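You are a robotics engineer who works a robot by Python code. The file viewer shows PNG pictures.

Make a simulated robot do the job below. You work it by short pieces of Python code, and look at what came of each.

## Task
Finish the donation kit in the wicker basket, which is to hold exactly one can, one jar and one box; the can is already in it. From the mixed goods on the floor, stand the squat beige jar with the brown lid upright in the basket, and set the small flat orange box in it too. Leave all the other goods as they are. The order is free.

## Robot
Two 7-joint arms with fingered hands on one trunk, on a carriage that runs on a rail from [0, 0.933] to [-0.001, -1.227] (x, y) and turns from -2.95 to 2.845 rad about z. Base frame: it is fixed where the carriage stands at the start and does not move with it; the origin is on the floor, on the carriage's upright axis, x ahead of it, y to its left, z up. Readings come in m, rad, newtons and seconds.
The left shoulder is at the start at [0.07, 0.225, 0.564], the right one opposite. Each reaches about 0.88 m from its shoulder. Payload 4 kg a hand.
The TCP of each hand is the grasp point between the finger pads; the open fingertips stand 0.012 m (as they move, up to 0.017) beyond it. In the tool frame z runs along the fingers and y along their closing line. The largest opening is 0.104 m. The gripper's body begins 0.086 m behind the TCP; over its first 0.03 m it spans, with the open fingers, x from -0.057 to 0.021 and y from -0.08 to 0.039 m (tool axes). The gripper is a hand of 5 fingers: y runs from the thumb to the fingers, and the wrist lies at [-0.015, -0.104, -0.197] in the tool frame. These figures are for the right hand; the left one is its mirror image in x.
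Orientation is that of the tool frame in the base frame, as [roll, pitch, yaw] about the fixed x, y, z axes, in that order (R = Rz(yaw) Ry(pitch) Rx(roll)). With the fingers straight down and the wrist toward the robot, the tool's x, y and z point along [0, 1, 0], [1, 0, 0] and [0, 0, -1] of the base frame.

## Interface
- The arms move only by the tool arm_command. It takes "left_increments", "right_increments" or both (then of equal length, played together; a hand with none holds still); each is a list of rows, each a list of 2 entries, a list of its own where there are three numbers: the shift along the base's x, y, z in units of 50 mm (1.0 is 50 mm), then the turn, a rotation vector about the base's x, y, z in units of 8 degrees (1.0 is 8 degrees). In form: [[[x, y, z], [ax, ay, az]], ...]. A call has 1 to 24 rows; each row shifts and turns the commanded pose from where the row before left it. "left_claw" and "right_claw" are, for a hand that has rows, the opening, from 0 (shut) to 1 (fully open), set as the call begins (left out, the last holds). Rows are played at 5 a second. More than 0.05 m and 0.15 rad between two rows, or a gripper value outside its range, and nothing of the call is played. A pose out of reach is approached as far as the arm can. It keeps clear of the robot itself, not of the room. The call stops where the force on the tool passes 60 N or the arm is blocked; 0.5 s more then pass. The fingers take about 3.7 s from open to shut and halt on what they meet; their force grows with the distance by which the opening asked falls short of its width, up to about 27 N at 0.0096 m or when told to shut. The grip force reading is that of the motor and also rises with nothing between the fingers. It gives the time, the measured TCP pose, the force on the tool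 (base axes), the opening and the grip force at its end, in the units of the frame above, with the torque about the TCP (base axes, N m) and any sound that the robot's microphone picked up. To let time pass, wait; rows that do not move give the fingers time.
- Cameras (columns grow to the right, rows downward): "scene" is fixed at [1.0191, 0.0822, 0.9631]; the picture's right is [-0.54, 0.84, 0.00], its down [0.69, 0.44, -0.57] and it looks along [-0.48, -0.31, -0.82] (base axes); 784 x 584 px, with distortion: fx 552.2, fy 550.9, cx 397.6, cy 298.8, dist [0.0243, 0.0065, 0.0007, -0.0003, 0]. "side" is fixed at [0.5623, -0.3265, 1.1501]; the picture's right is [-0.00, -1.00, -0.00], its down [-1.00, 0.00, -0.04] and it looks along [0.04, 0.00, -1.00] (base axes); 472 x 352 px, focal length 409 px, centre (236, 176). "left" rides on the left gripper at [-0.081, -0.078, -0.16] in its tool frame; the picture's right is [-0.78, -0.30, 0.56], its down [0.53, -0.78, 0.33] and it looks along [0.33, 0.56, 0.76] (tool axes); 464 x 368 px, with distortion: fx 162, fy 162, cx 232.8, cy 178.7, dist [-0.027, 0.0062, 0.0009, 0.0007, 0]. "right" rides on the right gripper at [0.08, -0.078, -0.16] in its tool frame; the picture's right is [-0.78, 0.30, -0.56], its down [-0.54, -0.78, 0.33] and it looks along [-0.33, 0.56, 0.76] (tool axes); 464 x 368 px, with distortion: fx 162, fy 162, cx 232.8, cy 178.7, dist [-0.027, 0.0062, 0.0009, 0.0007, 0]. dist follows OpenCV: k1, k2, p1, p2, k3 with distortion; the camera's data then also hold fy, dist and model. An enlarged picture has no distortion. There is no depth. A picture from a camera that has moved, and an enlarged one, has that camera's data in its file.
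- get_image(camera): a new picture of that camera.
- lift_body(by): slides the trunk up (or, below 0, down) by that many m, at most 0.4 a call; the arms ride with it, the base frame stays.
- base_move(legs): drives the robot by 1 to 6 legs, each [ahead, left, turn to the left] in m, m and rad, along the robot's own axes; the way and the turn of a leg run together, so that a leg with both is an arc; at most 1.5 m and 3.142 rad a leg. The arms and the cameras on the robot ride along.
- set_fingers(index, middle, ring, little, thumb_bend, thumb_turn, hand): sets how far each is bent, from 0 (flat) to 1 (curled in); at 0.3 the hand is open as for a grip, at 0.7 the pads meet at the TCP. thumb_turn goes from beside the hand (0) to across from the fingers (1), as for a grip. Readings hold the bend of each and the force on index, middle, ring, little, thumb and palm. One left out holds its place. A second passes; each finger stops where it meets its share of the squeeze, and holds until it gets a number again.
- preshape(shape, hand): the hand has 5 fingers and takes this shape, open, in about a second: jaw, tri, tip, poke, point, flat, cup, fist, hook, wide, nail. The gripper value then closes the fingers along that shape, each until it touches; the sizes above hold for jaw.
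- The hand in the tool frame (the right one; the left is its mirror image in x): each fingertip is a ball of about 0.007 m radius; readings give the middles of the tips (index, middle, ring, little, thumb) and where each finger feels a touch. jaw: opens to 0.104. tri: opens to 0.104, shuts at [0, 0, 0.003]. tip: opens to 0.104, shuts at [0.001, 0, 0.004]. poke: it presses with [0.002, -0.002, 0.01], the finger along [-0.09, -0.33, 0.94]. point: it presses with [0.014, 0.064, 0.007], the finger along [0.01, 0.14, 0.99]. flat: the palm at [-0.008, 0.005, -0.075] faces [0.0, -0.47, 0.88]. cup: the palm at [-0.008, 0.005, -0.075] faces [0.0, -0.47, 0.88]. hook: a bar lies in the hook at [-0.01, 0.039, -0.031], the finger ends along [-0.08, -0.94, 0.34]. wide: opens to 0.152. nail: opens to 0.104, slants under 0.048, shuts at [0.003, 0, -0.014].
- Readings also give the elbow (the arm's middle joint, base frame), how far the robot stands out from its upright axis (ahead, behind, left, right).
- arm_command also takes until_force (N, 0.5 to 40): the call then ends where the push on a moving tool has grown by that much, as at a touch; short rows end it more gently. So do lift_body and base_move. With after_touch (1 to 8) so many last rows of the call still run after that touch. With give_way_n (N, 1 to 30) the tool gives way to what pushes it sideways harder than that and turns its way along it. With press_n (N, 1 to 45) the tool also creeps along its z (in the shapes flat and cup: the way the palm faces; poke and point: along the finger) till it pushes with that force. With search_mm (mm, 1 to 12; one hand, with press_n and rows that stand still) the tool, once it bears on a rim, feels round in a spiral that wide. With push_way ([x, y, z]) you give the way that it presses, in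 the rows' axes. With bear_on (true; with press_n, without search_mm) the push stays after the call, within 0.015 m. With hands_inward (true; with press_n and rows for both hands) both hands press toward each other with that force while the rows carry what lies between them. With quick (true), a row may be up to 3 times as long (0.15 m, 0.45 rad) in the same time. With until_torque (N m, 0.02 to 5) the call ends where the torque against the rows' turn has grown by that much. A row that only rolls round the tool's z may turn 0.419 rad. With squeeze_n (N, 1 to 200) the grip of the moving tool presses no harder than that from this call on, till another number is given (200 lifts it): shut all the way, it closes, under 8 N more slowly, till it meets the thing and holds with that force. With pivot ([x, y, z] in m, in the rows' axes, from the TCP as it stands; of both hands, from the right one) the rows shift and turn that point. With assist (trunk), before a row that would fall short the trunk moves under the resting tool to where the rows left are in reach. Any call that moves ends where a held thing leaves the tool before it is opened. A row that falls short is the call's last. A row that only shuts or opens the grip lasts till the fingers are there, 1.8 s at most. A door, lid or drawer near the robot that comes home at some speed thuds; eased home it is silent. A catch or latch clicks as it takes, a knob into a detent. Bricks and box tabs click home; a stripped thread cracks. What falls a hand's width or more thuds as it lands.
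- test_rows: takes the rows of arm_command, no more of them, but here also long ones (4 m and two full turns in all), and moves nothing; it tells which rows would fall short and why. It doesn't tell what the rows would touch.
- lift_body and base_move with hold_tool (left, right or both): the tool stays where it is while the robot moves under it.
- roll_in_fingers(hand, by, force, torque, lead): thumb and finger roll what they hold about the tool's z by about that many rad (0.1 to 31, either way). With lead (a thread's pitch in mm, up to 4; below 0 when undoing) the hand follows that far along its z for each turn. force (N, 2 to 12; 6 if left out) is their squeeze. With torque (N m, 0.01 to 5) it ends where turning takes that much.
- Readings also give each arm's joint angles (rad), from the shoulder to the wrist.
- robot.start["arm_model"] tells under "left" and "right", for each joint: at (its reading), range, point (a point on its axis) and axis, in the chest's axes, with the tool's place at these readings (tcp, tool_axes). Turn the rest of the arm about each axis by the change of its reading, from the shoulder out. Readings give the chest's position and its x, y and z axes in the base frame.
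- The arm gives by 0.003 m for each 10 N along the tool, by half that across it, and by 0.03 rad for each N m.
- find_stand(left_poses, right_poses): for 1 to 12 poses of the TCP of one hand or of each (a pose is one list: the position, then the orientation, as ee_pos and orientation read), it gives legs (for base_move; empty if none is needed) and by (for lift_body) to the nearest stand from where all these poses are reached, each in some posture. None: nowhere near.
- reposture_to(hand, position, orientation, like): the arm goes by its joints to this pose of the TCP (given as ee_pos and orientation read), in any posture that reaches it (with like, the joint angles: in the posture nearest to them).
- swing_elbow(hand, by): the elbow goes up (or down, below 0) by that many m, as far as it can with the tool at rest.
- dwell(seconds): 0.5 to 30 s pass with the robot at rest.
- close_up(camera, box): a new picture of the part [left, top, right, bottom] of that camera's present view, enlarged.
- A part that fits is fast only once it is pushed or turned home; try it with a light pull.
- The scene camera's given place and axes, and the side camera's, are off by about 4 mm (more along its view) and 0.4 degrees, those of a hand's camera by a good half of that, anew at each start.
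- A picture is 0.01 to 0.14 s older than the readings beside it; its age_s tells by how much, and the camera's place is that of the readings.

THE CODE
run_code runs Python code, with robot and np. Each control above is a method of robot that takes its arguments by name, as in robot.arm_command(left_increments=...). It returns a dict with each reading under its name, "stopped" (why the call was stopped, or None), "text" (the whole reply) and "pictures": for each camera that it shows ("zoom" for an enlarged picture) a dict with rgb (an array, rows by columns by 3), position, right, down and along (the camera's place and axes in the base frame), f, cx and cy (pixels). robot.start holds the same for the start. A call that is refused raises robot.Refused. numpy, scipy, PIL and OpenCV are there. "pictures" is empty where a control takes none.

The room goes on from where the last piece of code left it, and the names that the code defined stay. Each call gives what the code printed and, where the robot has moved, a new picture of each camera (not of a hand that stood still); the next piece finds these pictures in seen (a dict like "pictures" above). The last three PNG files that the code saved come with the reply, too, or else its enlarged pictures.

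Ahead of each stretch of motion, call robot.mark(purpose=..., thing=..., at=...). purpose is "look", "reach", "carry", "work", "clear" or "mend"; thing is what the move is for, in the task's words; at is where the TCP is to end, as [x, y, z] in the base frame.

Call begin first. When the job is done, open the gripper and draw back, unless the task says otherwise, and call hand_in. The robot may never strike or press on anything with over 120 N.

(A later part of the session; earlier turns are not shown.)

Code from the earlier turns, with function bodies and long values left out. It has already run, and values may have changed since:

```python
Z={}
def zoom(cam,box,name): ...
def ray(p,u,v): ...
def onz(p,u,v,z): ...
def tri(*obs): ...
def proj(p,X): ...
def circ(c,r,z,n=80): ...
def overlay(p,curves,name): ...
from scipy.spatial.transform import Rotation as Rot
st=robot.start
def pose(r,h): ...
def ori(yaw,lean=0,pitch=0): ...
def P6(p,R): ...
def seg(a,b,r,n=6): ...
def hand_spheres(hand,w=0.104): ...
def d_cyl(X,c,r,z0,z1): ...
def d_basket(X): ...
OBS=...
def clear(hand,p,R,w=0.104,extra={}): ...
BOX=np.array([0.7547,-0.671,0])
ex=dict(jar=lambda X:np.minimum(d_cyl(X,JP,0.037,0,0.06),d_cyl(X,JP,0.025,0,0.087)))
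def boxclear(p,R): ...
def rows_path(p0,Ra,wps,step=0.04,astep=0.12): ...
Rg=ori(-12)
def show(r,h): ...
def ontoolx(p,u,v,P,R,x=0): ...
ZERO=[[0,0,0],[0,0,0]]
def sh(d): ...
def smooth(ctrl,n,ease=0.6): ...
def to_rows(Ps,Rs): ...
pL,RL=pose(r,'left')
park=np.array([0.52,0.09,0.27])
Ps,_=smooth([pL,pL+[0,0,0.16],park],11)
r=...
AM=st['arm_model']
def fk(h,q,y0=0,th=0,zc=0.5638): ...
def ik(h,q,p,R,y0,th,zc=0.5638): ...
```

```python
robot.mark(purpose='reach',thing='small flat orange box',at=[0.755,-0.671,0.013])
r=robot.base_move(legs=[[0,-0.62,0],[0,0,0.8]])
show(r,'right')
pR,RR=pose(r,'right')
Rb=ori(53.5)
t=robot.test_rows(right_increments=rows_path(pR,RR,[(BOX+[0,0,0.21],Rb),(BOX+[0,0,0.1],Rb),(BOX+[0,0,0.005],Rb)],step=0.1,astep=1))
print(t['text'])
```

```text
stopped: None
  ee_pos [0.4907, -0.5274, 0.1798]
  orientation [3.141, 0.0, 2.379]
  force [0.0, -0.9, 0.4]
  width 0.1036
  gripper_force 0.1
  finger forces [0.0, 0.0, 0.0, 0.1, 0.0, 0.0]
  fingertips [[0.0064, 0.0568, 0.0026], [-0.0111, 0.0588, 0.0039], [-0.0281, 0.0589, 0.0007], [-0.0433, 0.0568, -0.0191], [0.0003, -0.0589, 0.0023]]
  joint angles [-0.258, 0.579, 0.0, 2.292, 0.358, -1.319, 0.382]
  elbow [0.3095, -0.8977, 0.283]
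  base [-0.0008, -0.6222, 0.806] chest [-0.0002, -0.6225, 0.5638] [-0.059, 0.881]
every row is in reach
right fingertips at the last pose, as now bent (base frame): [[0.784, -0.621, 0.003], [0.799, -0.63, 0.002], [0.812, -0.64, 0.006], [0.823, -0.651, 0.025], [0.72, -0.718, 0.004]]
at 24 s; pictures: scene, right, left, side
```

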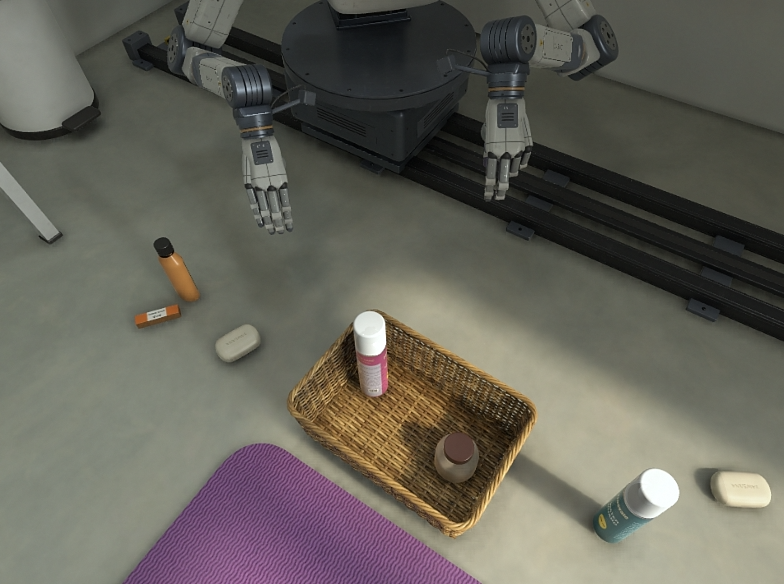

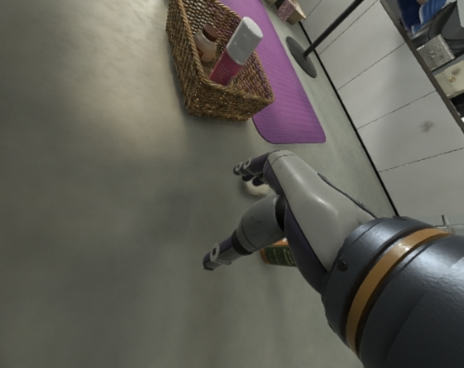

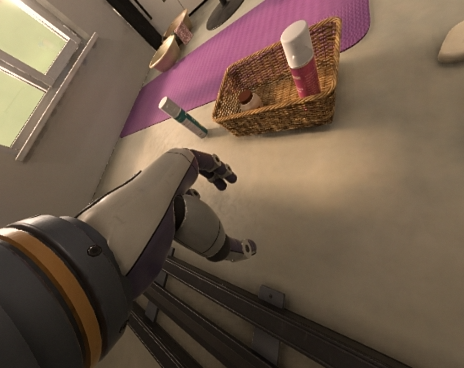

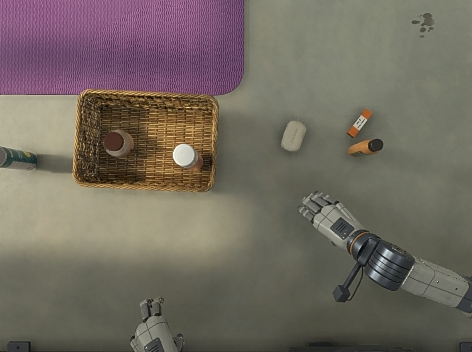

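```python
from scipy.spatial.transform import Slerp
def slerp(Ra,Rb_,t): return list(Slerp([0,1],Rot.concatenate([Ra,Rb_]))(np.clip(t,0,1)))
pb=BOX+Rb.apply([0.002,0,0])
ctrl=[pR,[0.62,-0.60,0.235],[0.762,-0.676,0.235],pb+[0,0,0.07]]
Pd,td=smooth(ctrl,80);cl=[clear('right',P,R,0.08)['bottle'] for P,R in zip(Pd,slerp(RR,Rb,td*1.6))]
print(min(cl))
if min(cl)>0.012:
    Ps,t=smooth(ctrl,17)
    r=robot.arm_command(right_increments=to_rows(Ps,slerp(RR,Rb,t*1.6)),right_claw=0.45)
    show(r,'right');print(Ps[-1])
    zoom('right',[120,130,300,290],'r_box')
    zoom('scene',[70,170,250,350],'s_box2')
    zoom('side',[325,95,455,195],'d_box2')
```

```text
0.023
stopped: None
  ee_pos [0.7519, -0.6701, 0.0708]
  orientation [-3.141, 0.003, 2.5]
  force [0.3, 0.4, -0.2]
  width 0.0449
  gripper_force 0.1
  finger forces [0.0, 0.0, 0.1, 0.1, 0.1, 0.1]
  fingertips [[0.0053, 0.0301, 0.0035], [-0.0102, 0.0298, 0.0038], [-0.0265, 0.0316, 0.0], [-0.043, 0.0335, -0.012], [-0.0001, -0.0307, 0.0026]]
  joint angles [0.047, 0.789, 0.154, 1.154, 1.173, -0.89, -0.691]
  elbow [0.4097, -0.871, 0.3288]
  base [-0.0008, -0.6222, 0.806] chest [-0.0002, -0.6225, 0.5638] [-0.059, 0.881]
[ 0.7531 -0.6698  0.07  ]
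r_box (374, 464, 3) {'position': array([ 0.642 , -0.685 ,  0.2298]), 'right': array([ 0.7993, -0.2253,  0.5571]), 'down': array([-0.0347, -0.9427, -0.3316]), 'along': array([ 0.5999,  0.2457, -0.7614]), 'f': 371.3, 'cx': 286.1, 'cy': 113.6, 'age_s': 0.109}
s_box2 (585, 784, 3) {'position': array([1.0191, 0.0822, 0.9631]), 'right': array([-0.5356,  0.8445,  0.    ]), 'down': array([ 0.6921,  0.439 , -0.5729]), 'along': array([-0.4838, -0.3069, -0.8196]), 'f': 1794.4, 'cx': 1158.1, 'cy': 418.3, 'age_s': 0.109}
d_box2 (352, 472, 3) {'position': array([ 0.5623, -0.3265,  1.1501]), 'right': array([-0.0005, -1.    , -0.0008]), 'down': array([-0.9993,  0.0005, -0.0383]), 'along': array([ 0.0383,  0.0007, -0.9993]), 'f': 1439.6, 'cx': -306.1, 'cy': 285.1, 'age_s': 0.13}
at 27 s; pictures: scene, right, side, r_box.png, s_box2.png, d_box2.png
```

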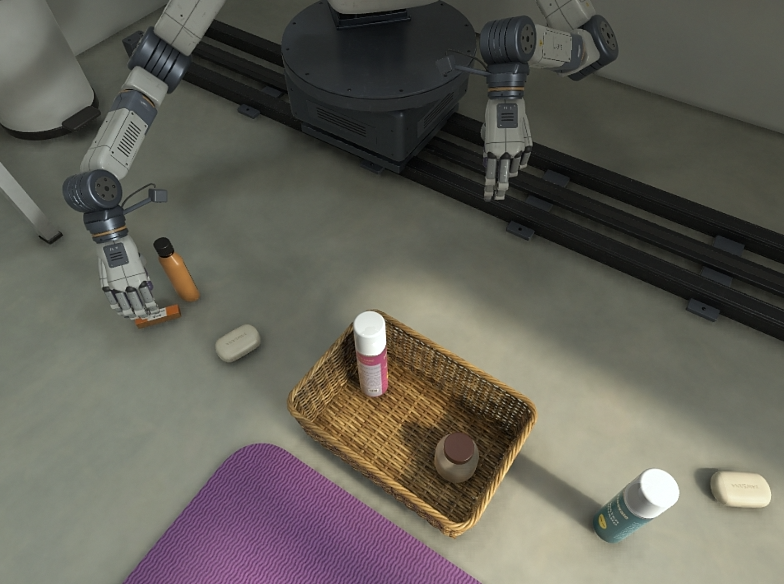

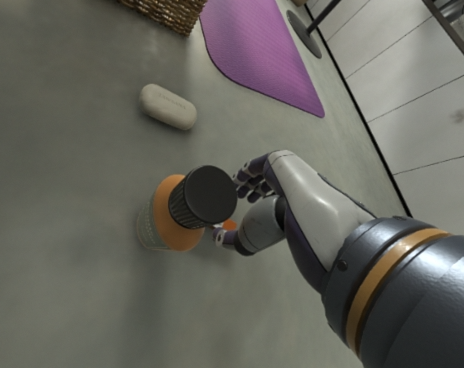

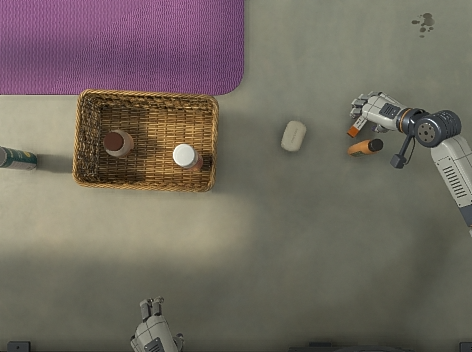

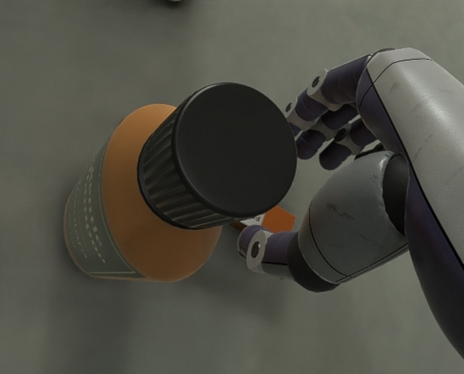

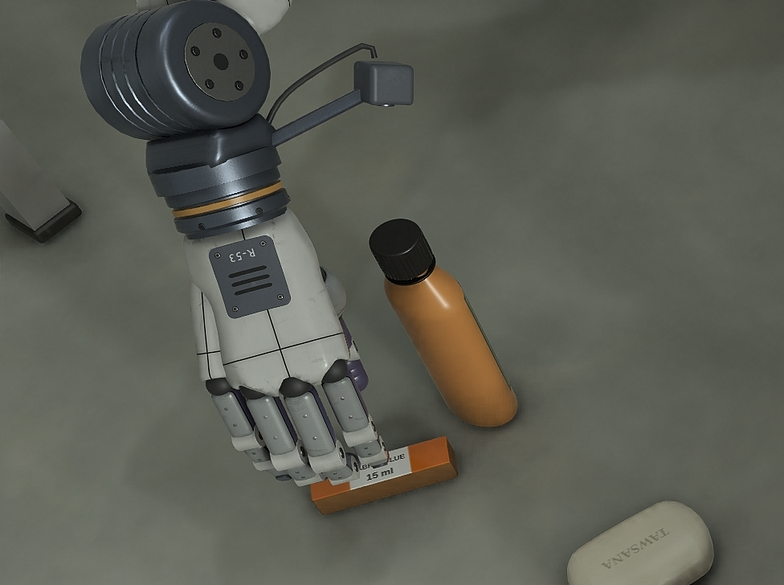

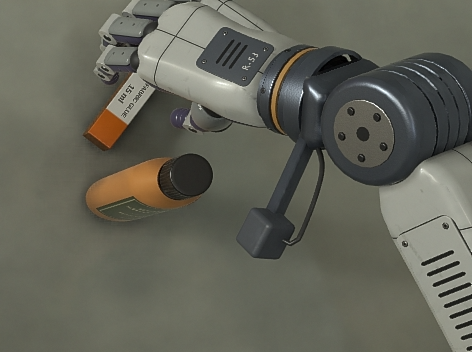

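```python
pR,RR=pose(r,'right')
Q=Z['r_box']
print('cap',tri((Q,237,150),(Z['s_box'],326,87),(Z['d_box'],294,233)))
for z in (0.16,0.164,0.168):print(z,onz(Q,237,150,z),np.linalg.norm(onz(Q,225,82,z)-onz(Q,250,217,z)))
print('cap dia',np.linalg.norm(onz(Z['d_box'],294,205,0.163)-onz(Z['d_box'],294,261,0.163)))
X,e=tri((Z['s_box2'],384,83),(Z['d_box2'],262,233));print('cam cube',X,e,RR.inv().apply(X-pR))
tips=RR.apply(np.array(r['right_fingertips']))+pR
def boxc(c,ang,z,l=0.085,w=0.0215):
    a=np.array([np.cos(ang),np.sin(ang),0]);b=np.array([-a[1],a[0],0]);c=np.array([c[0],c[1],z])
    return np.array([c+a*l/2*i+b*w/2*j for i,j in ((1,1),(1,-1),(-1,-1),(-1,1),(1,1))])
cur=[boxc(BOX,np.radians(-37.5),0.016)]+[circ(t,0.002,t[2]) for t in tips]
Q2=zoom('right',[195,195,272,257],'r_box2');overlay(Q2,cur,'r_box2.png')
Q3=zoom('scene',[90,255,220,350],'s_box3');overlay(Q3,cur,'s_box3.png')
Q4=zoom('side',[330,85,410,145],'d_box3');overlay(Q4,cur,'d_box3.png')
```

```text
cap (array([ 0.6772, -0.6688,  0.1614]), [0.0037, 0.0029, 0.001])
0.16 [ 0.6815 -0.6703  0.16  ] 0.030331027170036762
0.164 [ 0.6792 -0.6711  0.164 ] 0.028592859423902845
0.168 [ 0.677 -0.672  0.168] 0.026854691677768924
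cap dia 0.0290064781086445
cam cube [ 0.6298 -0.6866  0.2365] [0.0006, 0.0006] [ 0.0874 -0.0864 -0.1659]
r_box2 (374, 464, 3) {'position': array([ 0.642 , -0.685 ,  0.2298]), 'right': array([ 0.7993, -0.2253,  0.5571]), 'down': array([-0.0347, -0.9427, -0.3316]), 'along': array([ 0.5999,  0.2457, -0.7614]), 'f': 969.2, 'cx': 227.9, 'cy': -97.5, 'age_s': 0.109}
s_box3 (585, 784, 3) {'position': array([1.0191, 0.0822, 0.9631]), 'right': array([-0.5356,  0.8445,  0.    ]), 'down': array([ 0.6921,  0.439 , -0.5729]), 'along': array([-0.4838, -0.3069, -0.8196]), 'f': 3381.9, 'cx': 1867.9, 'cy': 270.0, 'age_s': 0.109}
d_box3 (352, 472, 3) {'position': array([ 0.5623, -0.3265,  1.1501]), 'right': array([-0.0005, -1.    , -0.0008]), 'down': array([-0.9993,  0.0005, -0.0383]), 'along': array([ 0.0383,  0.0007, -0.9993]), 'f': 2399.3, 'cx': -550.1, 'cy': 533.9, 'age_s': 0.13}
at 27 s; pictures: r_box2.png, s_box3.png, d_box3.png
```

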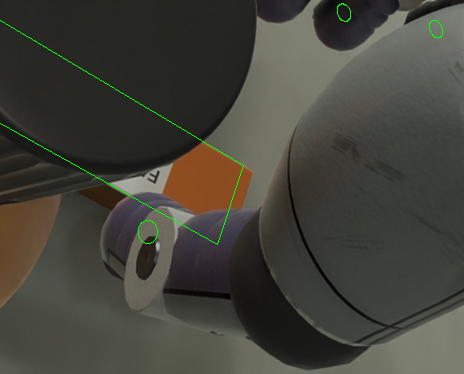

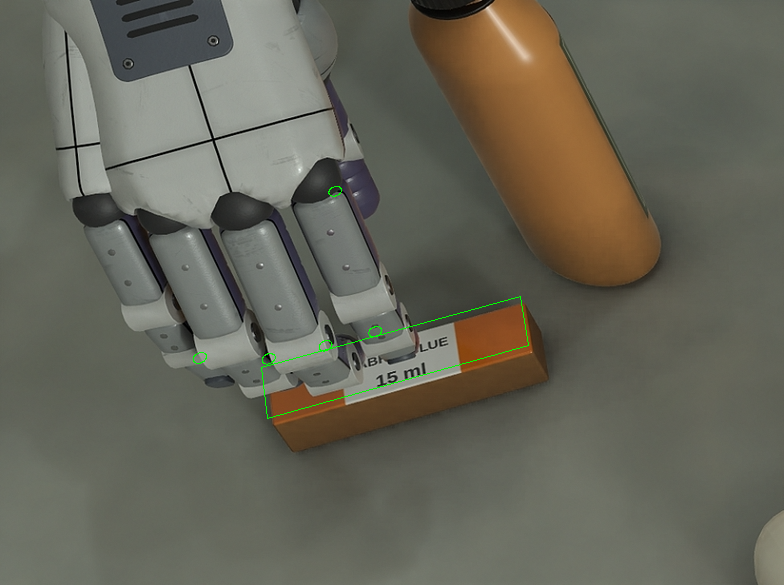

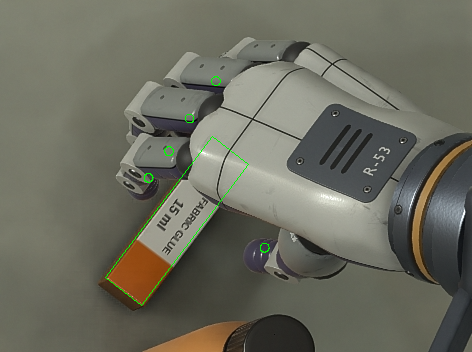

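```python
BOX=np.array([0.758,-0.6735,0])
OBS['bottle']=lambda X:np.minimum(d_cyl(X,(0.680,-0.671),0.0215,0,0.135),d_cyl(X,(0.680,-0.671),0.0155,0,0.166))
pb=BOX+Rb.apply([0.001,0,0])+[0,0,0.0128]
print(clear('right',pb,Rb,0.046))
robot.mark(purpose='reach',thing='small flat orange box',at=pb.tolist())
Ps,_=smooth([pR,pb+[0,0,0.035],pb+[0,0,0.012]],5,0.3)
r=robot.arm_command(right_increments=to_rows(Ps,[Rb]*len(Ps))+[sh([0,0,-0.004])]*3,until_force=3)
show(r,'right');print(pb)
zoom('scene',[70,190,250,350],'s_box2')
zoom('side',[330,95,430,185],'d_box2')
```

```text
{'basket': 0.339, 'can': 0.406, 'teal': 0.86, 'bottle': 0.016, 'soap': 0.102}
stopped: None
  ee_pos [0.7582, -0.6715, 0.0136]
  orientation [-3.141, 0.003, 2.5]
  force [0.0, -0.2, -0.2]
  width 0.0449
  gripper_force 0.0
  finger forces [0.1, 0.0, 0.1, 0.1, 0.1, 0.0]
  fingertips [[0.0053, 0.0301, 0.0035], [-0.0102, 0.0298, 0.0038], [-0.0265, 0.0316, 0.0], [-0.043, 0.0335, -0.012], [-0.0001, -0.0307, 0.0026]]
  joint angles [0.154, 0.714, 0.119, 0.911, 1.22, -0.813, -0.904]
  elbow [0.413, -0.8399, 0.3136]
  base [-0.0008, -0.6222, 0.806] chest [-0.0002, -0.6225, 0.5638] [-0.059, 0.881]
[ 0.7572 -0.6729  0.0128]
s_box2 (585, 784, 3) {'position': array([1.0191, 0.0822, 0.9631]), 'right': array([-0.5356,  0.8445,  0.    ]), 'down': array([ 0.6921,  0.439 , -0.5729]), 'along': array([-0.4838, -0.3069, -0.8196]), 'f': 2018.1, 'cx': 1253.8, 'cy': 397.5, 'age_s': 0.14}
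d_box2 (352, 472, 3) {'position': array([ 0.5623, -0.3265,  1.1501]), 'right': array([-0.0005, -1.    , -0.0008]), 'down': array([-0.9993,  0.0005, -0.0383]), 'along': array([ 0.0383,  0.0007, -0.9993]), 'f': 1599.5, 'cx': -327.2, 'cy': 316.8, 'age_s': 0.128}
at 30 s; pictures: scene, right, side, s_box2.png, d_box2.png
```

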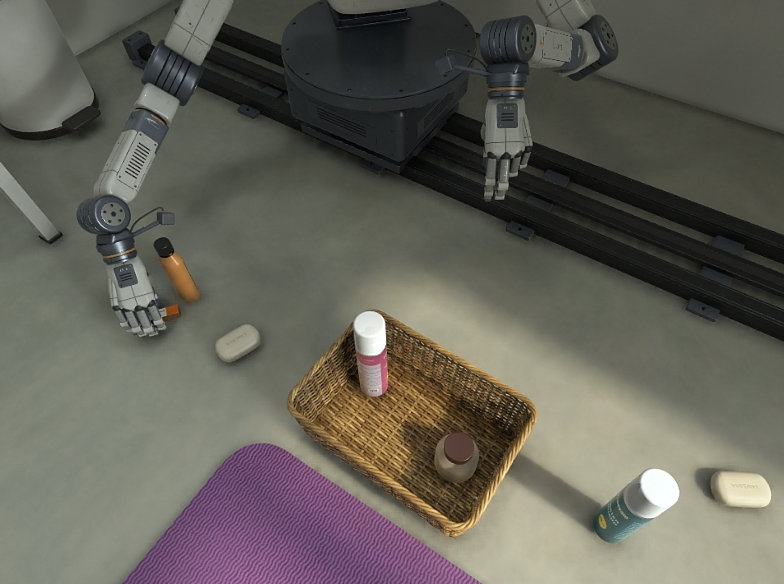

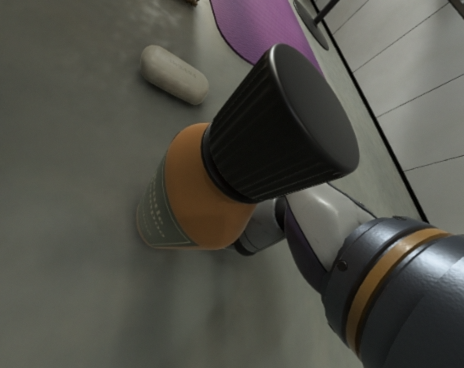

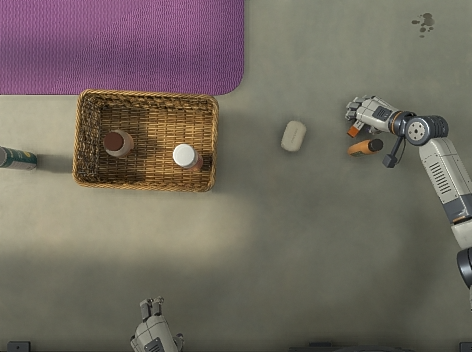

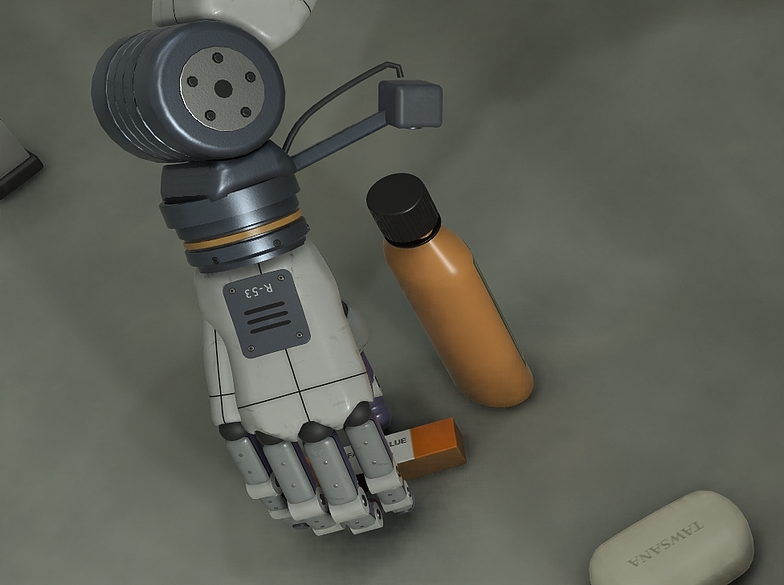

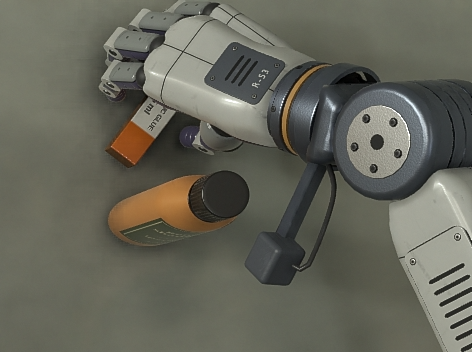

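```python
r=robot.arm_command(right_increments=[sh([0,0,-0.0008])]+[ZERO]*6,right_claw=0.0,squeeze_n=9)
show(r,'right');print(r.get('right_touch'),r.get('right_mean force'))
zoom('scene',[90,255,220,350],'s_box3')
zoom('side',[330,85,410,160],'d_box3')
```

```text
stopped: None
  ee_pos [0.7574, -0.6726, 0.0135]
  orientation [-3.141, 0.003, 2.5]
  force [-0.8, -0.1, 0.5]
  width 0.0157
  gripper_force 9.2
  finger forces [5.7, 1.7, 2.1, 0.0, 8.7, 0.0]
  fingertips [[0.006, 0.0145, 0.0038], [-0.0113, 0.0129, 0.0031], [-0.028, 0.0111, 0.001], [-0.0429, 0.0096, -0.0123], [0.0011, -0.0193, 0.0031]]
  joint angles [0.155, 0.712, 0.119, 0.906, 1.222, -0.812, -0.908]
  elbow [0.412, -0.8407, 0.3132]
  base [-0.0008, -0.6222, 0.806] chest [-0.0002, -0.6225, 0.5638] [-0.059, 0.881]
[[0.0069, 0.0104, 0.0057], [-0.011, 0.0065, 0.0028], [-0.0267, 0.0049, 0.0004], None, [0.0002, -0.0139, 0.0032]] [-0.14, 0.16, 0.88]
s_box3 (585, 784, 3) {'position': array([1.0191, 0.0822, 0.9631]), 'right': array([-0.5356,  0.8445,  0.    ]), 'down': array([ 0.6921,  0.439 , -0.5729]), 'along': array([-0.4838, -0.3069, -0.8196]), 'f': 3381.9, 'cx': 1867.9, 'cy': 270.0, 'age_s': 0.128}
d_box3 (352, 472, 3) {'position': array([ 0.5623, -0.3265,  1.1501]), 'right': array([-0.0005, -1.    , -0.0008]), 'down': array([-0.9993,  0.0005, -0.0383]), 'along': array([ 0.0383,  0.0007, -0.9993]), 'f': 1919.4, 'cx': -392.9, 'cy': 427.1, 'age_s': 0.116}
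at 33 s; pictures: scene, right, side, s_box3.png, d_box3.png
```

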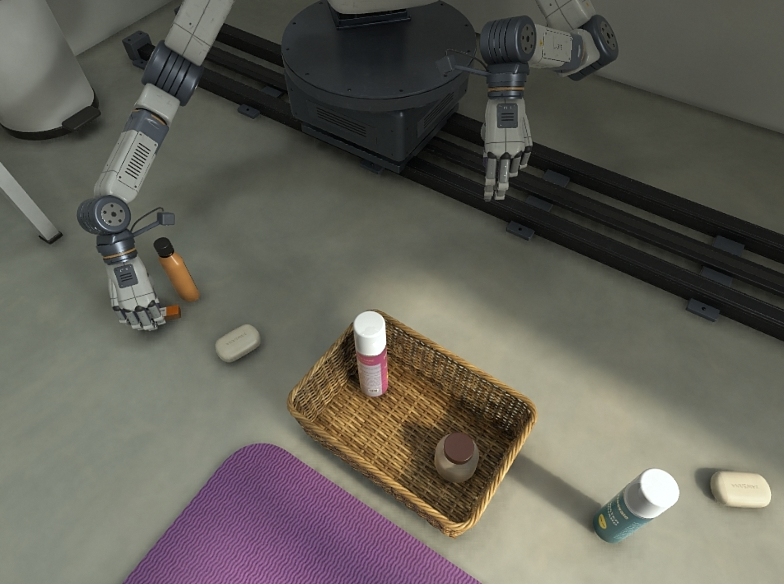

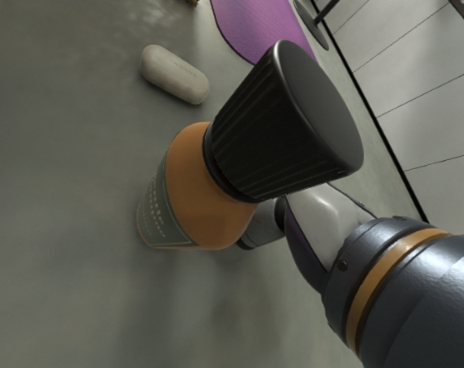

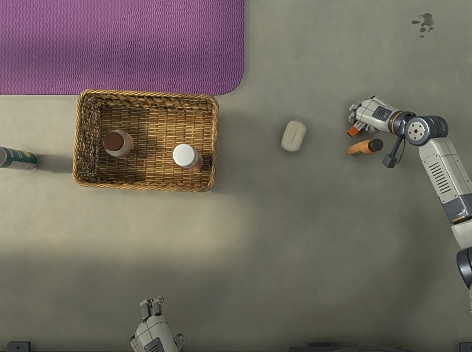

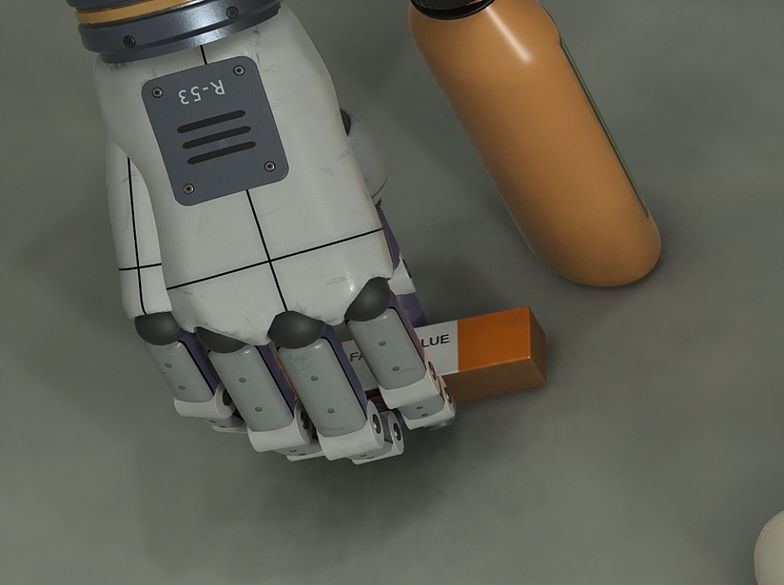

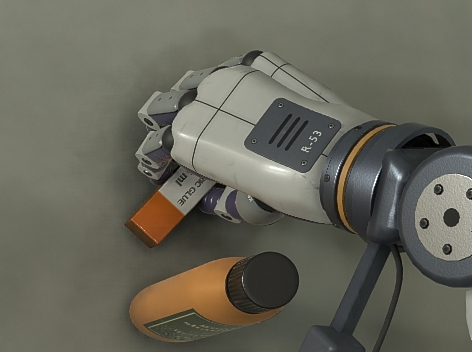

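```python
JP=np.array([0.696,-0.004,0])
for yaw in (-15,-22,-30,-38):
    R=ori(yaw);res=[]
    for x in np.arange(0.68,0.75,0.005):
        for y in np.arange(-0.14,-0.08,0.005):
            c=min(min(min(clear('right',[x,y,z],R,0.045,ex).values()),boxclear(np.array([x,y,z]),R)) for z in (0.022,0.06,0.1,0.14,0.2))
            res.append((round(c,3),round(float(x),3),round(float(y),3)))
    print(yaw,sorted(res)[-3:])
pR,RR=pose(r,'right')
ctrl=[pR,pR+[0.004,-0.003,0.2],[0.72,-0.655,0.268]]
Rt=ori(0)
Pd,td=smooth(ctrl,60);Rd=slerp(RR,Rt,(td-0.35)/0.65)
print([min(clear('right',P,R,0.02)['bottle'],round(boxclear(P,R),3)) for P,R in zip(Pd,Rd)][::3])
Ps,t=smooth(ctrl,17,0.5);Rs=slerp(RR,Rt,(np.linspace(0,1,18)-0.42)/0.58)
print([min(clear('right',P,R,0.02)['bottle'],round(boxclear(P,R),3)) for P,R in zip(Ps,Rs)])
lift_rows=to_rows(Ps,Rs)
print(robot.test_rows(right_increments=lift_rows)['text'])
```

```text
-15 [(0.022, 0.7, -0.11), (0.024, 0.705, -0.11), (0.025, 0.71, -0.11)]
-22 [(0.025, 0.71, -0.115), (0.026, 0.705, -0.11), (0.026, 0.71, -0.11)]
-30 [(0.027, 0.71, -0.105), (0.028, 0.71, -0.11), (0.029, 0.705, -0.11)]
-38 [(0.028, 0.705, -0.11), (0.028, 0.71, -0.115), (0.028, 0.71, -0.11)]
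[0.016, 0.018, 0.018, 0.018, 0.018, 0.018, 0.018, 0.018, 0.017, 0.02, 0.023, 0.031, 0.033, 0.039, 0.049, 0.06, 0.068, 0.074, 0.078, 0.082, 0.085]
[0.016, 0.018, 0.018, 0.018, 0.018, 0.018, 0.018, 0.017, 0.019, 0.023, 0.028, 0.036, 0.048, 0.059, 0.068, 0.075, 0.081, 0.085]
every row is in reach
right fingertips at the last pose, as now bent (base frame): [[0.735, -0.649, 0.262], [0.734, -0.666, 0.263], [0.732, -0.683, 0.265], [0.731, -0.698, 0.278], [0.702, -0.654, 0.263]]
at 33 s; pictures: scene, side
```

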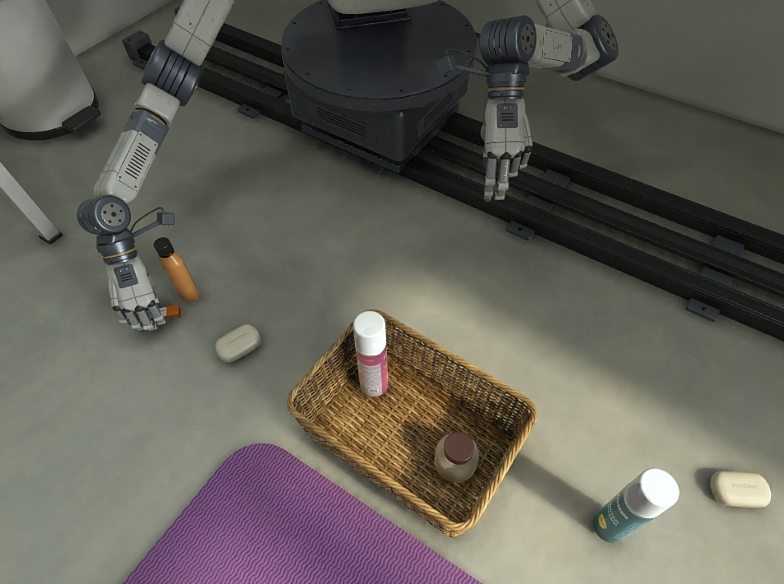

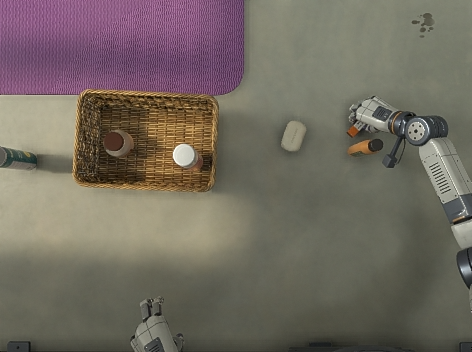

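```python
BP=np.array([0.71,-0.112,0.021])
robot.mark(purpose='carry',thing='small flat orange box',at=BP.tolist())
r=robot.arm_command(right_increments=lift_rows)
show(r,'right')
zoom('right',[160,135,310,275],'r_box')
```

```text
stopped: None
  ee_pos [0.7202, -0.6544, 0.2668]
  orientation [3.138, -0.002, 1.572]
  force [-0.2, 0.1, 0.1]
  width 0.015
  gripper_force 9.1
  finger forces [4.4, 1.7, 2.6, 0.0, 8.8, 0.0]
  fingertips [[0.006, 0.0127, 0.0046], [-0.011, 0.0136, 0.0035], [-0.028, 0.0111, 0.001], [-0.0429, 0.0096, -0.0123], [-0.0004, -0.0192, 0.0036]]
  joint angles [0.024, 0.843, 0.271, 1.883, 0.422, -1.548, 0.771]
  elbow [0.415, -0.8903, 0.3404]
  base [-0.0008, -0.6222, 0.806] chest [-0.0002, -0.6225, 0.5638] [-0.059, 0.881]
r_box (374, 464, 3) {'position': array([ 0.6423, -0.5776,  0.4255]), 'right': array([ 0.2975, -0.7756,  0.5567]), 'down': array([-0.7744, -0.5371, -0.3343]), 'along': array([ 0.5583, -0.3317, -0.7605]), 'f': 427.8, 'cx': 226.3, 'cy': 116.3, 'age_s': 0.12}
at 37 s; pictures: scene, right, side, r_box.png
```

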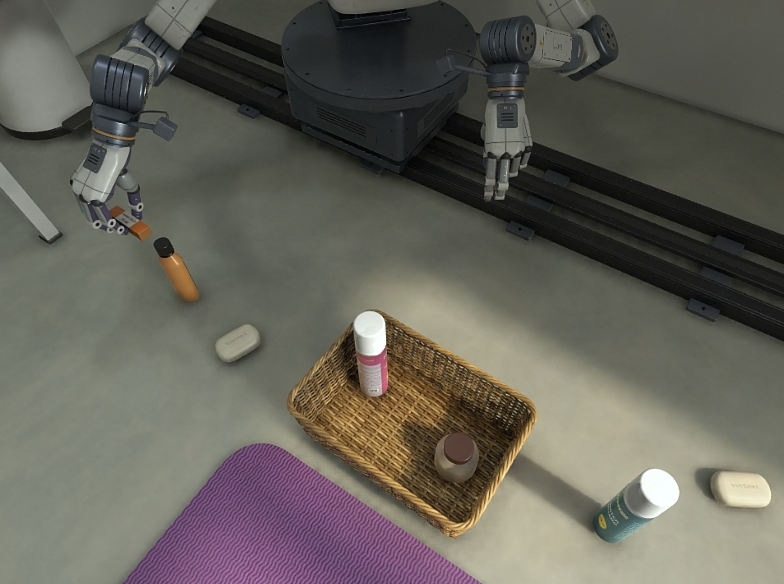

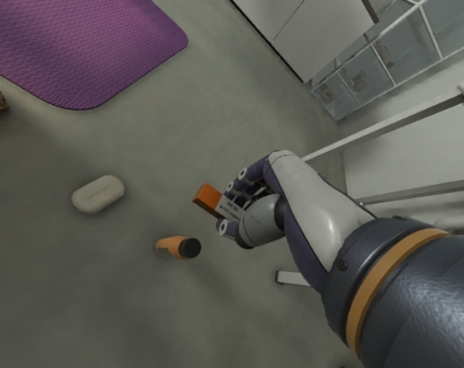

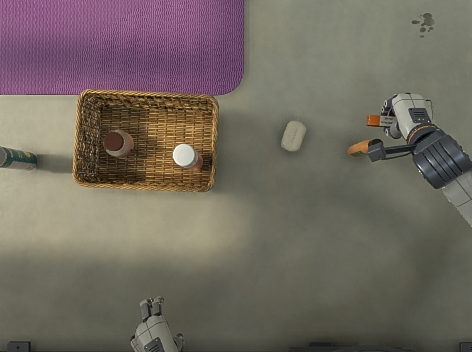

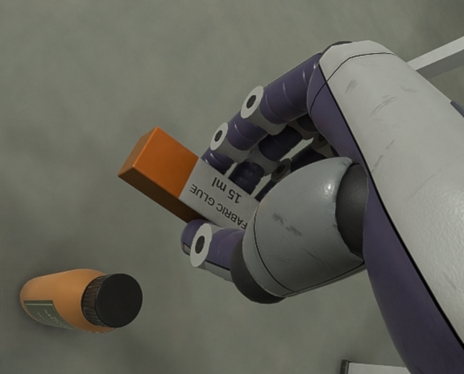

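```python
d=0.54;th=0.807
r=robot.base_move(legs=[[d*np.sin(th),d*np.cos(th),0]])
show(r,'right')
pR,RR=pose(r,'right');Rq=ori(-27)
Ps,t=smooth([pR,BP+[0,0,0.17],BP+[0,0,0.014]],13,0.5);Rs=slerp(RR,Rq,np.linspace(0,1,14)/0.55)
print([min(min(clear('right',P,R,0.02,ex).values()),round(boxclear(P,R),3)) for P,R in zip(Ps,Rs)])
down_rows=to_rows(Ps,Rs)
print(robot.test_rows(right_increments=down_rows+[sh([0,0,-0.02])])['text'])
q=r['right_joint angles']
for P,R in zip(Ps,Rs):
    q,n,pts=ik('right',q,P,R,r['chest position'][1],r['robot x, y, heading'][2])
F=np.array(seg(pts[3],pts[5],0.045,20));print(q,{k:round(float((OBS[k](F[:,:3])-0.045).min()),3) for k in ('can','basket')})
```

```text
stopped: None
  ee_pos [0.7215, -0.1138, 0.2675]
  orientation [3.14, -0.002, 1.577]
  force [0.1, 0.5, 0.0]
  width 0.015
  gripper_force 9.1
  finger forces [4.9, 1.8, 2.6, 0.0, 9.2, 0.1]
  fingertips [[0.0061, 0.014, 0.0049], [-0.0107, 0.0129, 0.0032], [-0.0291, 0.0101, 0.0001], [-0.0429, 0.0096, -0.0123], [0.0017, -0.0191, 0.003]]
  joint angles [0.023, 0.845, 0.271, 1.883, 0.426, -1.546, 0.768]
  elbow [0.4133, -0.3469, 0.3405]
  base [-0.0036, -0.0828, 0.804] chest [0.0002, -0.0795, 0.5635] [-0.059, 0.881]
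[0.062, 0.056, 0.051, 0.047, 0.045, 0.043, 0.041, 0.033, 0.03, 0.03, 0.03, 0.03, 0.03, 0.03]
every row is in reach
right fingertips at the last pose, as now bent (base frame): [[0.724, -0.113, 0.009], [0.716, -0.128, 0.011], [0.705, -0.142, 0.014], [0.699, -0.155, 0.026], [0.693, -0.103, 0.011]]
[ 0.0649  0.533   0.012   1.4031 -0.0874 -1.2794  1.2967] {'can': 0.053, 'basket': 0.058}
at 41 s; pictures: scene, right, left, side
```

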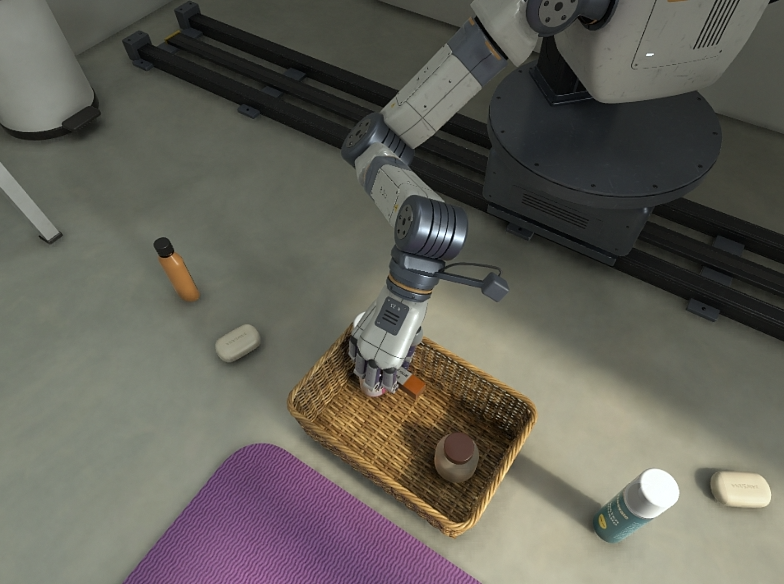

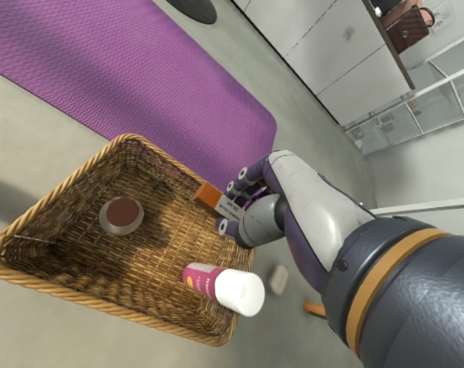

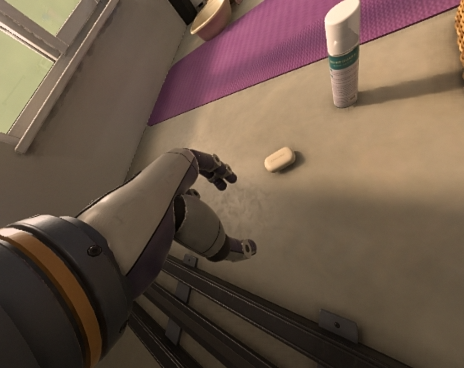

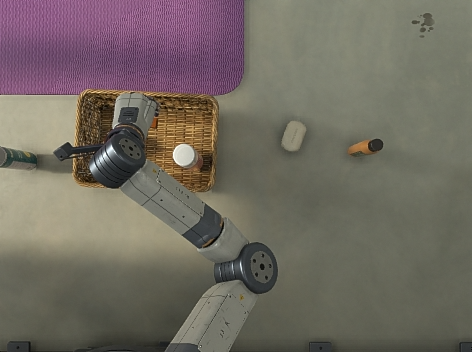

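```python
r=robot.arm_command(right_increments=down_rows)
show(r,'right')
if r['stopped'] is None and np.linalg.norm(r['right_force'])<2:
    r=robot.arm_command(right_increments=[sh([0,0,-0.004])]*2+[sh([0,0,-0.002])]*5,until_force=2)
    show(r,'right')
zoom('right',[130,120,310,275],'r_box')
zoom('scene',[270,295,560,545],'s_bas3')
```

```text
stopped: None
  ee_pos [0.7101, -0.111, 0.0342]
  orientation [3.14, -0.001, 1.1]
  force [0.1, 0.9, -0.7]
  width 0.0154
  gripper_force 8.7
  finger forces [4.4, 1.9, 3.0, 0.0, 9.1, 0.0]
  fingertips [[0.0056, 0.0132, 0.0042], [-0.0107, 0.0129, 0.0032], [-0.0277, 0.0115, -0.0005], [-0.0429, 0.0096, -0.0123], [-0.0006, -0.0191, 0.0027]]
  joint angles [0.065, 0.522, 0.026, 1.403, -0.099, -1.278, 1.29]
  elbow [0.3603, -0.2763, 0.2718]
  base [-0.0036, -0.0824, 0.804] chest [0.0002, -0.0791, 0.5633] [-0.059, 0.881]
stopped: stopped in row 7 (right hand): the force on the tool changed by as much as was asked; the commanded pose now lies on the row's line, as far along as the tool got
  ee_pos [0.7091, -0.1114, 0.0205]
  orientation [3.14, -0.001, 1.1]
  force [0.1, -1.5, 0.4]
  width 0.0152
  gripper_force 8.6
  finger forces [4.8, 1.8, 2.6, 0.0, 8.8, 0.0]
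  fingertips [[0.0056, 0.0132, 0.0042], [-0.0107, 0.0129, 0.0032], [-0.0277, 0.0115, -0.0005], [-0.0429, 0.0096, -0.0123], [0.0005, -0.0199, 0.0027]]
  joint angles [0.068, 0.51, 0.019, 1.36, -0.115, -1.239, 1.302]
  elbow [0.3595, -0.2713, 0.2674]
  base [-0.0036, -0.0824, 0.804] chest [0.0001, -0.0791, 0.5633] [-0.059, 0.881]
r_box (374, 464, 3) {'position': array([ 0.6761, -0.0064,  0.1785]), 'right': array([-0.0903, -0.8269,  0.555 ]), 'down': array([-0.9346, -0.1223, -0.3342]), 'along': array([ 0.3443, -0.5489, -0.7618]), 'f': 384.5, 'cx': 263.5, 'cy': 141.5, 'age_s': 0.126}
s_bas3 (585, 784, 3) {'position': array([1.0191, 0.0822, 0.9631]), 'right': array([-0.5356,  0.8445,  0.    ]), 'down': array([ 0.6921,  0.439 , -0.5729]), 'along': array([-0.4838, -0.3069, -0.8196]), 'f': 1296.2, 'cx': 351.3, 'cy': 9.0, 'age_s': 0.126}
at 46 s; pictures: scene, right, side, r_box.png, s_bas3.png
```

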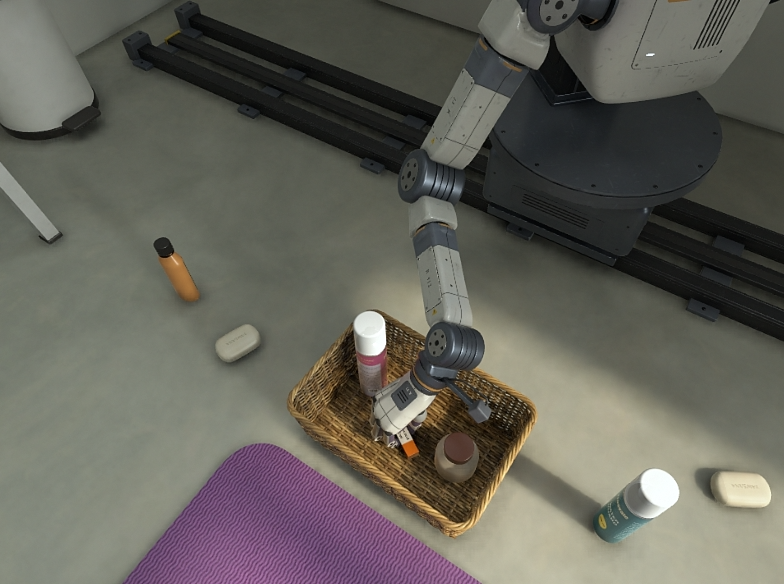

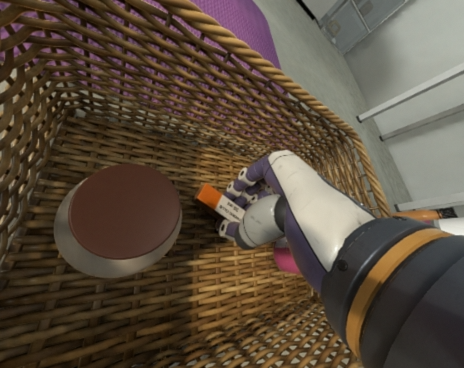

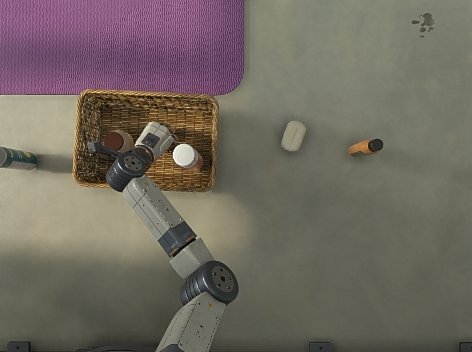

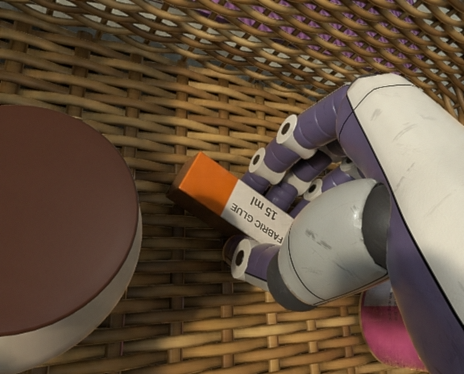

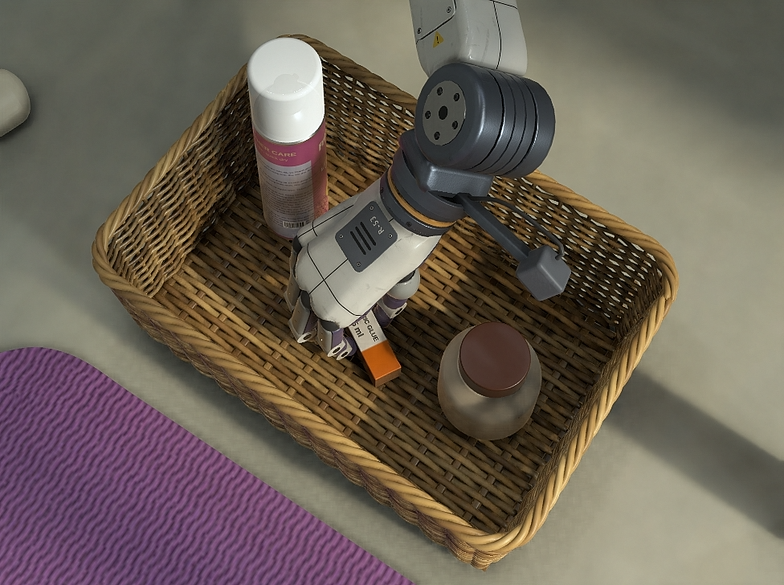

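```python
pR,RR=pose(r,'right')
end=np.array([0.64,-0.105,0.285])
Ps,t=smooth([pR,pR+[0,0,0.2],end],12,0.5)
print([min(clear('right',P,RR,0.055,ex).values()) for P in Ps])
up=to_rows(Ps,[RR]*len(Ps))
tt=robot.test_rows(right_increments=up)['text'];print(tt)
if 'every row is in reach' in tt:
    robot.mark(purpose='clear',thing='small flat orange box',at=end.tolist())
    r=robot.arm_command(right_increments=[ZERO],right_claw=0.48)
    show(r,'right')
    if r['right_width']>0.035:
        r=robot.arm_command(right_increments=up)
        show(r,'right')
zoom('scene',[270,295,560,545],'s_bas3')
zoom('right',[30,110,300,350],'r_end')
zoom('scene',[110,225,240,345],'s_box_end')
```

```text
[0.025, 0.026, 0.028, 0.029, 0.029, 0.027, 0.033, 0.032, 0.026, 0.034, 0.045, 0.052, 0.058]
every row is in reach
right fingertips at the last pose, as now bent (base frame): [[0.654, -0.106, 0.281], [0.647, -0.121, 0.282], [0.638, -0.135, 0.285], [0.629, -0.149, 0.297], [0.622, -0.097, 0.282]]
stopped: None
  ee_pos [0.7091, -0.1115, 0.0204]
  orientation [3.14, -0.001, 1.1]
  force [0.4, 0.3, -0.6]
  width 0.0497
  gripper_force 0.1
  finger forces [0.0, 0.0, 0.1, 0.0, 0.0, 0.0]
  fingertips [[0.0061, 0.0321, 0.0036], [-0.0107, 0.0323, 0.0042], [-0.0284, 0.0323, 0.0012], [-0.0429, 0.0342, -0.0137], [0.0001, -0.033, 0.0034]]
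  joint angles [0.068, 0.51, 0.019, 1.36, -0.115, -1.239, 1.302]
  elbow [0.3595, -0.2713, 0.2674]
  base [-0.0036, -0.0824, 0.804] chest [0.0001, -0.0791, 0.5633] [-0.059, 0.881]
stopped: None
  ee_pos [0.6396, -0.1066, 0.2856]
  orientation [-3.141, 0.001, 1.094]
  force [0.1, 0.1, 0.6]
  width 0.0498
  gripper_force 0.0
  finger forces [0.0, 0.0, 0.0, 0.1, 0.1, 0.0]
  fingertips [[0.0061, 0.0321, 0.0036], [-0.0107, 0.0323, 0.0042], [-0.0284, 0.0323, 0.0012], [-0.0429, 0.0342, -0.0137], [0.0001, -0.033, 0.0034]]
  joint angles [0.079, 1.011, -0.016, 2.121, 0.419, -1.963, 1.522]
  elbow [0.4412, -0.36, 0.3802]
  base [-0.0036, -0.0824, 0.804] chest [0.0002, -0.0791, 0.5633] [-0.059, 0.881]
s_bas3 (585, 784, 3) {'position': array([1.0191, 0.0822, 0.9631]), 'right': array([-0.5356,  0.8445,  0.    ]), 'down': array([ 0.6921,  0.439 , -0.5729]), 'along': array([-0.4838, -0.3069, -0.8196]), 'f': 1296.2, 'cx': 351.3, 'cy': 9.0, 'age_s': 0.115}
r_end (374, 464, 3) {'position': array([0.6081, 0.0002, 0.4436]), 'right': array([-0.0939, -0.8244,  0.558 ]), 'down': array([-0.9354, -0.1188, -0.3331]), 'along': array([ 0.3409, -0.5533, -0.76  ]), 'f': 245.4, 'cx': 338.6, 'cy': 107.8, 'age_s': 0.116}
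s_box_end (585, 784, 3) {'position': array([1.0191, 0.0822, 0.9631]), 'right': array([-0.5356,  0.8445,  0.    ]), 'down': array([ 0.6921,  0.439 , -0.5729]), 'along': array([-0.4838, -0.3069, -0.8196]), 'f': 2689.8, 'cx': 1470.1, 'cy': 359.6, 'age_s': 0.115}
at 50 s; pictures: scene, right, side, s_bas3.png, r_end.png, s_box_end.png
```

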